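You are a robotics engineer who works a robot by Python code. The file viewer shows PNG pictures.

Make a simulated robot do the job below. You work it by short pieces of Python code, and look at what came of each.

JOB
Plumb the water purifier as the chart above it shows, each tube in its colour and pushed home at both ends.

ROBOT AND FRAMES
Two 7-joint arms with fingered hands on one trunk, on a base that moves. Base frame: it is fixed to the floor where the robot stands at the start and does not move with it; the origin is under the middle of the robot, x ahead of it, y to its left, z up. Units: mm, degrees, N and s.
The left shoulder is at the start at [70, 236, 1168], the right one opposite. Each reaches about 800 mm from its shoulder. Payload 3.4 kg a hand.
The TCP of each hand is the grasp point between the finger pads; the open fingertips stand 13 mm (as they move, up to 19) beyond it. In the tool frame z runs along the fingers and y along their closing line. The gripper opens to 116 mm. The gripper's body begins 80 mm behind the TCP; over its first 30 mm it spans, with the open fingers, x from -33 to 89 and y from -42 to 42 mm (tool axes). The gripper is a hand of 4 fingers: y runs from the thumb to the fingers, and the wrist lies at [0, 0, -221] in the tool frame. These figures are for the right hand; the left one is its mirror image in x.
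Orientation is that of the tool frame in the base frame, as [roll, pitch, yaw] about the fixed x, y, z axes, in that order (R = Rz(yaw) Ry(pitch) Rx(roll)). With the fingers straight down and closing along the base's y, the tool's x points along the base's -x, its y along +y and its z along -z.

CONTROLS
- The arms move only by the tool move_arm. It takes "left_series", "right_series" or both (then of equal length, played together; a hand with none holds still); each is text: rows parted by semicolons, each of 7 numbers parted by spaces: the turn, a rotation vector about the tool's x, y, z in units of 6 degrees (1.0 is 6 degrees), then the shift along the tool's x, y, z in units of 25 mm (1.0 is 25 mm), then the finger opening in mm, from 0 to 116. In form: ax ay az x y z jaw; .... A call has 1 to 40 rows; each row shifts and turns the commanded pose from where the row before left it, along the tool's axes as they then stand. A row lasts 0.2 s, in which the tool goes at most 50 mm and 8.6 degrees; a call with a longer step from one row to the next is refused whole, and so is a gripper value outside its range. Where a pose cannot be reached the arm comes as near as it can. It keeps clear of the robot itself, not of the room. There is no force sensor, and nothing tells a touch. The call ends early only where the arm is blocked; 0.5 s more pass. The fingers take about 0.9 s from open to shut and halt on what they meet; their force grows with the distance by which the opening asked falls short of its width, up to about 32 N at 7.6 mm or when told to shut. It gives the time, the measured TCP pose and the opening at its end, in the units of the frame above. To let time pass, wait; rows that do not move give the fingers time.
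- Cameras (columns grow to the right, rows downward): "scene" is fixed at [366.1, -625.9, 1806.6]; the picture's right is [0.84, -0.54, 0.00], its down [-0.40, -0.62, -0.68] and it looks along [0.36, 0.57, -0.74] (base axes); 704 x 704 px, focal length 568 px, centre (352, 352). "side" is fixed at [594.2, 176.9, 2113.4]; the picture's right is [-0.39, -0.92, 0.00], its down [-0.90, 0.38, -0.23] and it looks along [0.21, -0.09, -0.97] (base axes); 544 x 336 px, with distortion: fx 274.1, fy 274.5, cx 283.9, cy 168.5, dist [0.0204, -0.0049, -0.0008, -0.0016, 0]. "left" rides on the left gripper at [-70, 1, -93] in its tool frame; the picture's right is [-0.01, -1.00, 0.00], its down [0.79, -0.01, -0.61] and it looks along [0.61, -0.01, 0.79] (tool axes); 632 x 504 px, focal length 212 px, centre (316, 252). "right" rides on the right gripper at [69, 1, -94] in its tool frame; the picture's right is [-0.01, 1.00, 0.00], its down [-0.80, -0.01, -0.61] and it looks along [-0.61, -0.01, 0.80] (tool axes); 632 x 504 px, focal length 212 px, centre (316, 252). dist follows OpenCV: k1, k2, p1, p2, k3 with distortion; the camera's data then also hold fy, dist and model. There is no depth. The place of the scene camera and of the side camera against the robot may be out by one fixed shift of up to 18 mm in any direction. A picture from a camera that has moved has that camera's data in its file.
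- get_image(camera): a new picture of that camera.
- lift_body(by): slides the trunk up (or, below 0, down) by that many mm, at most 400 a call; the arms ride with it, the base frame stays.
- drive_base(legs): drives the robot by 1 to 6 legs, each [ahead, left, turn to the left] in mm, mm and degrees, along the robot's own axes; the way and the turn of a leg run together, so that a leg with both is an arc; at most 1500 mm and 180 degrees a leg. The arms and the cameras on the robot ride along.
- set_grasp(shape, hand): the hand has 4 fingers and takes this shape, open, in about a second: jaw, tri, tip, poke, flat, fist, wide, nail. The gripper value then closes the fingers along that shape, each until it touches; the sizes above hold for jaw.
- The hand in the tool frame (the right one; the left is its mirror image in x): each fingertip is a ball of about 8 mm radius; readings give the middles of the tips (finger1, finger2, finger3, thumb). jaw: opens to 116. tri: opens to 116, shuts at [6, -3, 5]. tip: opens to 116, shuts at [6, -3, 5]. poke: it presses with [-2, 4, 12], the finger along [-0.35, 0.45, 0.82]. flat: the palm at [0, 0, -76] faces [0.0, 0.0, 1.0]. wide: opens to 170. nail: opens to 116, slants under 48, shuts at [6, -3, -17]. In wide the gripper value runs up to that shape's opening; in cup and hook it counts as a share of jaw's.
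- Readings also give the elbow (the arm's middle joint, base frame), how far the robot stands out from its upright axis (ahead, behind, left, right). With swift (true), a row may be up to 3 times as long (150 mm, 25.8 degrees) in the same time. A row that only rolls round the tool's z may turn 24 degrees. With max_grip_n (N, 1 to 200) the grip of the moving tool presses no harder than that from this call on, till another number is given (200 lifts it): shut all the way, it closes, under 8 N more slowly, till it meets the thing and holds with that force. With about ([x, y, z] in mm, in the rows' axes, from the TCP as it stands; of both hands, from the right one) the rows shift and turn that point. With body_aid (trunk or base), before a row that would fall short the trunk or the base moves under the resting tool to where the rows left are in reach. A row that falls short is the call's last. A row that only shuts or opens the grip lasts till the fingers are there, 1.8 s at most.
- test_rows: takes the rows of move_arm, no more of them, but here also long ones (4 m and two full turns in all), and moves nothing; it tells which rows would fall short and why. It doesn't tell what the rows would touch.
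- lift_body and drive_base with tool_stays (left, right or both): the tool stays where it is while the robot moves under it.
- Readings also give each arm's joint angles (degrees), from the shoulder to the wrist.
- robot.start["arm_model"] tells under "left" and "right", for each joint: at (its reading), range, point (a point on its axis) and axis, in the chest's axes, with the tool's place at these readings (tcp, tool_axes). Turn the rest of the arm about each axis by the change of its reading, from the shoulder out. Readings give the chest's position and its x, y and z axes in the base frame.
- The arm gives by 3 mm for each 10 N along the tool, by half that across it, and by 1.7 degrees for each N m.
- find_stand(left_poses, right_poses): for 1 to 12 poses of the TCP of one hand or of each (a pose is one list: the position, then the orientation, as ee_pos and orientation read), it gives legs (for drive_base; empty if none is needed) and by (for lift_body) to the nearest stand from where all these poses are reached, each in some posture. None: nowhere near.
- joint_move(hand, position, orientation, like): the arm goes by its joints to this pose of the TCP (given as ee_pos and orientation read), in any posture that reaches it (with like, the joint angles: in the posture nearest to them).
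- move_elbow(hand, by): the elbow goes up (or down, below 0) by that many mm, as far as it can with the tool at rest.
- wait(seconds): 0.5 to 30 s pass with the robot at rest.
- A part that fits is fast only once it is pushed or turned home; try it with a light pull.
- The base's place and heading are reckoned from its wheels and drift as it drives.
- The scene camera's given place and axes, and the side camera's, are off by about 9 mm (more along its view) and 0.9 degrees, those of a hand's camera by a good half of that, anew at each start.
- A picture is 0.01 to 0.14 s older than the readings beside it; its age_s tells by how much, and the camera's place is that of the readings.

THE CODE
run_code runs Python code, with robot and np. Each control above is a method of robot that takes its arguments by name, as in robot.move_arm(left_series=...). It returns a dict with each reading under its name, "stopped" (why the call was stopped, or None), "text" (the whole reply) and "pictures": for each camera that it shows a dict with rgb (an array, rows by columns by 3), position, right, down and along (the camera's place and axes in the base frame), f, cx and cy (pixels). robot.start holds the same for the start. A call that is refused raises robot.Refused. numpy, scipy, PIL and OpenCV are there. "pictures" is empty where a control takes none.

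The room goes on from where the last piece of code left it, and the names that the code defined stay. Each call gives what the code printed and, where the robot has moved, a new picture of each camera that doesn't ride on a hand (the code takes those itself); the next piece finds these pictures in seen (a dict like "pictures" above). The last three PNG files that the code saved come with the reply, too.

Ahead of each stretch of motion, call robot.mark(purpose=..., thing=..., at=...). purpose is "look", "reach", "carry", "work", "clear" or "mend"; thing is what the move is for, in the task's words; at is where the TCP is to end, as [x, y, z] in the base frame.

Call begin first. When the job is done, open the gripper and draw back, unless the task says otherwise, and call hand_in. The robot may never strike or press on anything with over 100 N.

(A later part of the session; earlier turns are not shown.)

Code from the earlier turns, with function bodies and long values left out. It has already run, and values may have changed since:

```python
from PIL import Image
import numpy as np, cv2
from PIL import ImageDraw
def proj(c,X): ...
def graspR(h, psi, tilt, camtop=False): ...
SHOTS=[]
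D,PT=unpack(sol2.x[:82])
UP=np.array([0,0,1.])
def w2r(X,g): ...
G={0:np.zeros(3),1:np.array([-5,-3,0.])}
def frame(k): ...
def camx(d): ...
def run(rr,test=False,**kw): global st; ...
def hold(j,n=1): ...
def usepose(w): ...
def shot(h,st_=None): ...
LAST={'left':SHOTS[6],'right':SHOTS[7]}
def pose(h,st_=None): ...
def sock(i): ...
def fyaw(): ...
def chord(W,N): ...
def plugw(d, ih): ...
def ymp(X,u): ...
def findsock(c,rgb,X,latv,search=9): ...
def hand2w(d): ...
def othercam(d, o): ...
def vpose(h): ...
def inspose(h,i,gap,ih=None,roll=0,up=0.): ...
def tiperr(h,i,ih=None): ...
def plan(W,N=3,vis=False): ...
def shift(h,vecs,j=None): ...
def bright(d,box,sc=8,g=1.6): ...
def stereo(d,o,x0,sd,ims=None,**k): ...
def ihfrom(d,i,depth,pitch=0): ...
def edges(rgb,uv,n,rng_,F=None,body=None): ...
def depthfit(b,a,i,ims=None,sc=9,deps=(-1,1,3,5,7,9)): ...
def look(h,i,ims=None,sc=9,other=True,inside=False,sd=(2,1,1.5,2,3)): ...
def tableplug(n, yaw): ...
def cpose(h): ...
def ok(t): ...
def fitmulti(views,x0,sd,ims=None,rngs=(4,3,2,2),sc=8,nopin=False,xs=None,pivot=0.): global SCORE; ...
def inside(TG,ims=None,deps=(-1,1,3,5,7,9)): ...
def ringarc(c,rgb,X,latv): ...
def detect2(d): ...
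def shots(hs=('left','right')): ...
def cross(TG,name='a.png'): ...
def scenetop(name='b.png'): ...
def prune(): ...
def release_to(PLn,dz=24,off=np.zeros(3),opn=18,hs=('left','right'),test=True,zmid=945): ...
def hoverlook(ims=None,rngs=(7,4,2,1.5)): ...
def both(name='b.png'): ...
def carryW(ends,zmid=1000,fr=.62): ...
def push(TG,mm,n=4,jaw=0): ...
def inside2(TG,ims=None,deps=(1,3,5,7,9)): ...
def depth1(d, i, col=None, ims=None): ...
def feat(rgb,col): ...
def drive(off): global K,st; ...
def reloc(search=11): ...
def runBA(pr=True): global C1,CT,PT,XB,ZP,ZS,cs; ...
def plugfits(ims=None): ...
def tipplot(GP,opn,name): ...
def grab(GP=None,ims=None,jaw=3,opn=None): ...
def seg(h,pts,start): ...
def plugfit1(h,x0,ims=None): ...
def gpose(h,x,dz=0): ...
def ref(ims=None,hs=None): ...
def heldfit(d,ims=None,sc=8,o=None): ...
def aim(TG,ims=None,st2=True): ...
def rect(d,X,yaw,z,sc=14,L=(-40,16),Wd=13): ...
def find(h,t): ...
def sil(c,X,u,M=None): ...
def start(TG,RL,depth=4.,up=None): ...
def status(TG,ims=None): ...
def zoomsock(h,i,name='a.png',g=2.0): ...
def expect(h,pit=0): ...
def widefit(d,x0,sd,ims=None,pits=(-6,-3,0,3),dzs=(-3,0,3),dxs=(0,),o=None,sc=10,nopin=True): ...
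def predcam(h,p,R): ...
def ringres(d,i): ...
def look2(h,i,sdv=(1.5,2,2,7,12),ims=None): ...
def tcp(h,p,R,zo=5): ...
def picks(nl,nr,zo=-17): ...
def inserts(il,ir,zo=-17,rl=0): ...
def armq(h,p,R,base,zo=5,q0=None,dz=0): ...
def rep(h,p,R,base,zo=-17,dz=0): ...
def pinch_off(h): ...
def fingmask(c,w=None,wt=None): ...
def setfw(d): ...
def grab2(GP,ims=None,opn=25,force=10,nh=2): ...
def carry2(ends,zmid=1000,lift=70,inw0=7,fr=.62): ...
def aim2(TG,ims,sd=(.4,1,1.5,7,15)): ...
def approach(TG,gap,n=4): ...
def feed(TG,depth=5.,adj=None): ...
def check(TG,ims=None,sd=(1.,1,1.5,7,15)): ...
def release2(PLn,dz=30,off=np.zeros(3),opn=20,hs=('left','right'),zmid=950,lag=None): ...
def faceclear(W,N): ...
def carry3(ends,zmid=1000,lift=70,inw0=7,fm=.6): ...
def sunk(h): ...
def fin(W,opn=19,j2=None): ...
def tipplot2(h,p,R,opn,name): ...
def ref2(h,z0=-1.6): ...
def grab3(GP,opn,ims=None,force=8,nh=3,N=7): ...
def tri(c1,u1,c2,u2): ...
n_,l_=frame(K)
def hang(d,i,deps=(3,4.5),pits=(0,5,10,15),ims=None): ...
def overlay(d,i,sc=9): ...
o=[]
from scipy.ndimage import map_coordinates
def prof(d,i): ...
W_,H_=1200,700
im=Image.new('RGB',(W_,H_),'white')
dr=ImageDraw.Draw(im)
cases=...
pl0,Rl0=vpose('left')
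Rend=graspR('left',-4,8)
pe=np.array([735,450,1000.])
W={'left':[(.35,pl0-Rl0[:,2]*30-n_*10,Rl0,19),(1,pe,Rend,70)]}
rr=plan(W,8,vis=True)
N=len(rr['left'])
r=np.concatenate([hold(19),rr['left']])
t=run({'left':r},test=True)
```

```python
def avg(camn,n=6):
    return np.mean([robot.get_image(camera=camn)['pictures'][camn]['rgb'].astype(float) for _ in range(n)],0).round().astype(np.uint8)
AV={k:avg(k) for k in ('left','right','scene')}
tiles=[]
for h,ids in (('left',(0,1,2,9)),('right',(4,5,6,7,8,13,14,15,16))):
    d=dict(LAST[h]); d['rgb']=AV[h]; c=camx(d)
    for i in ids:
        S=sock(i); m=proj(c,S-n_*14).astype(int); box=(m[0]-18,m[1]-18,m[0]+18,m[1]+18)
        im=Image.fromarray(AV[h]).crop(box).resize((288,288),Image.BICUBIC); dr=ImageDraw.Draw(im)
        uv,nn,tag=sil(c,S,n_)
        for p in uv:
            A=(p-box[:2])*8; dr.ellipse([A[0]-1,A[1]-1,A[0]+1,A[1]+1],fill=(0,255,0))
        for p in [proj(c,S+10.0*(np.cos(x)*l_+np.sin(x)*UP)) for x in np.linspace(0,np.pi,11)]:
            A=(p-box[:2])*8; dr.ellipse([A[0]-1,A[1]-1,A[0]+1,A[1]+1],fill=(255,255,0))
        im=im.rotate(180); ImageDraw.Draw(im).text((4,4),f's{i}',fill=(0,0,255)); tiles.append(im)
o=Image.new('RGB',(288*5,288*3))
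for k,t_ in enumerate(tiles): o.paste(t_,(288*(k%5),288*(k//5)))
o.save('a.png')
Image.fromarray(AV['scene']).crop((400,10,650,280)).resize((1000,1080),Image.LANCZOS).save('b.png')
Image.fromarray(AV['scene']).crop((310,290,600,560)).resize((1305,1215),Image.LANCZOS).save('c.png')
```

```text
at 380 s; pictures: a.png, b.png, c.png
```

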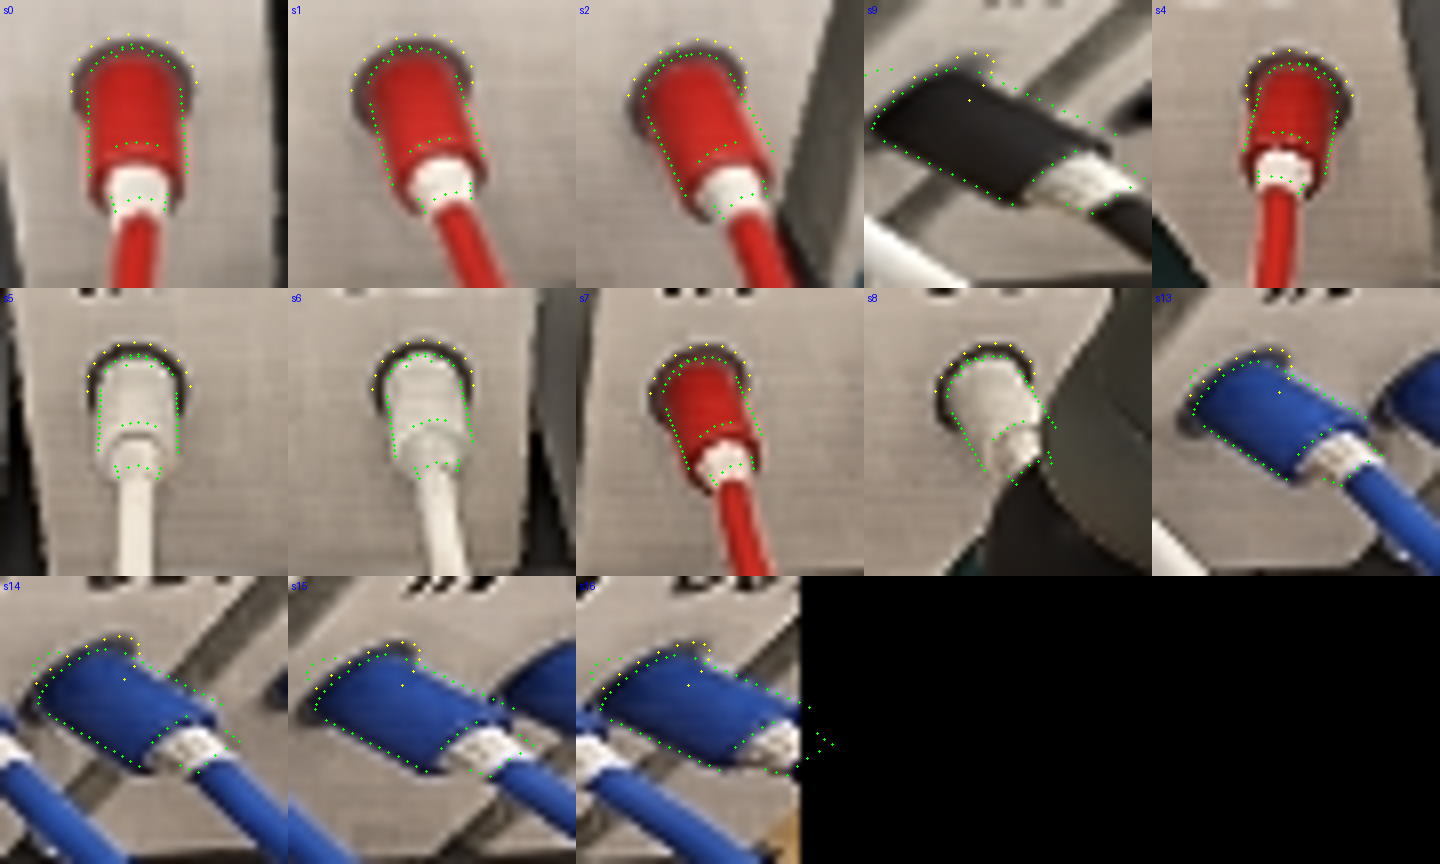

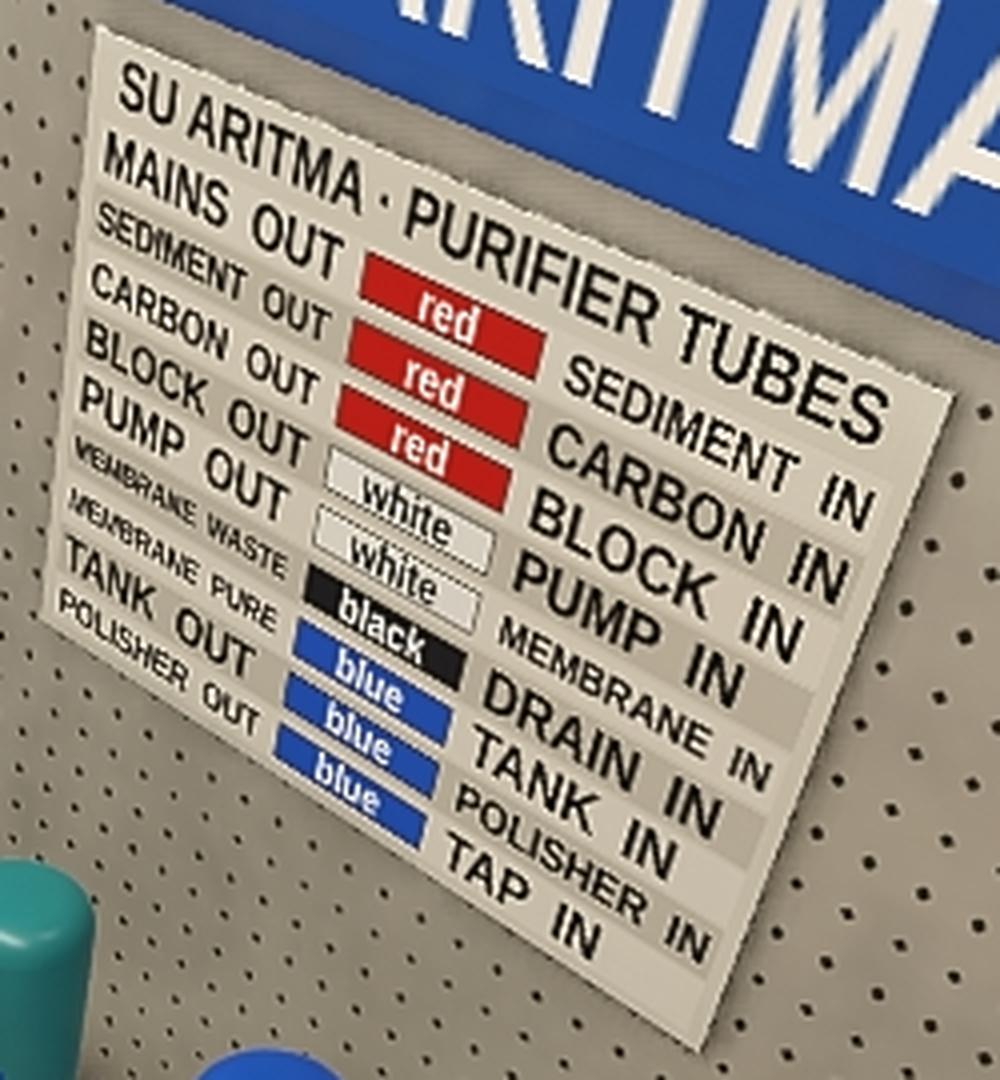

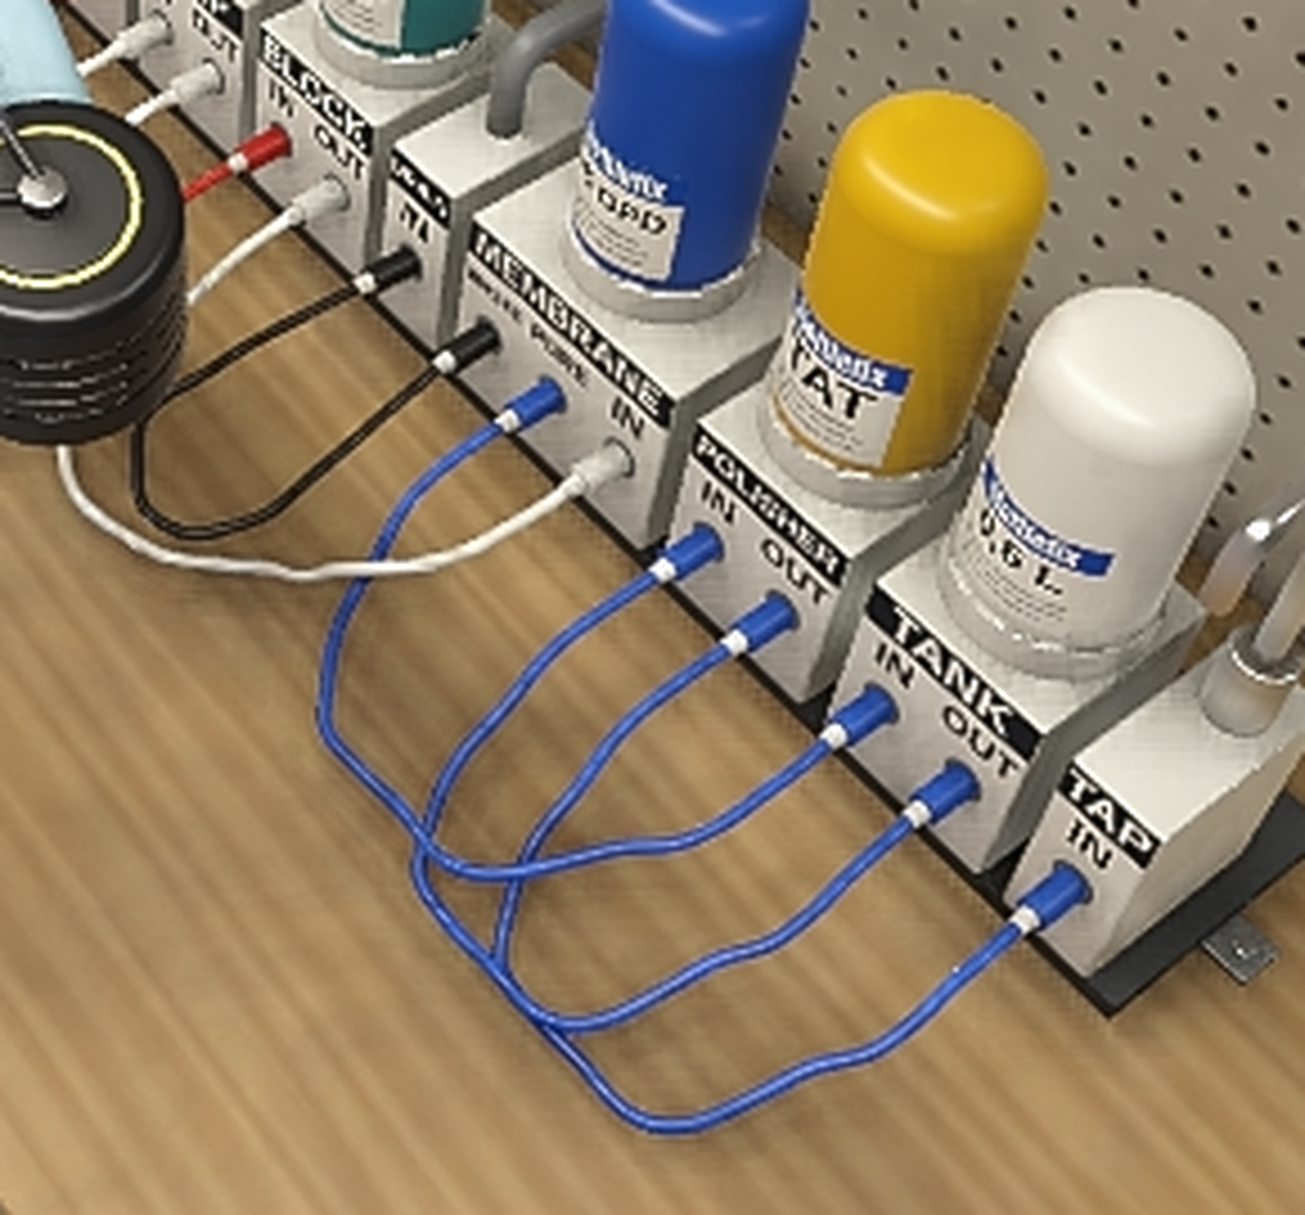

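Request:
hand_in()

```text
Handed in.
```

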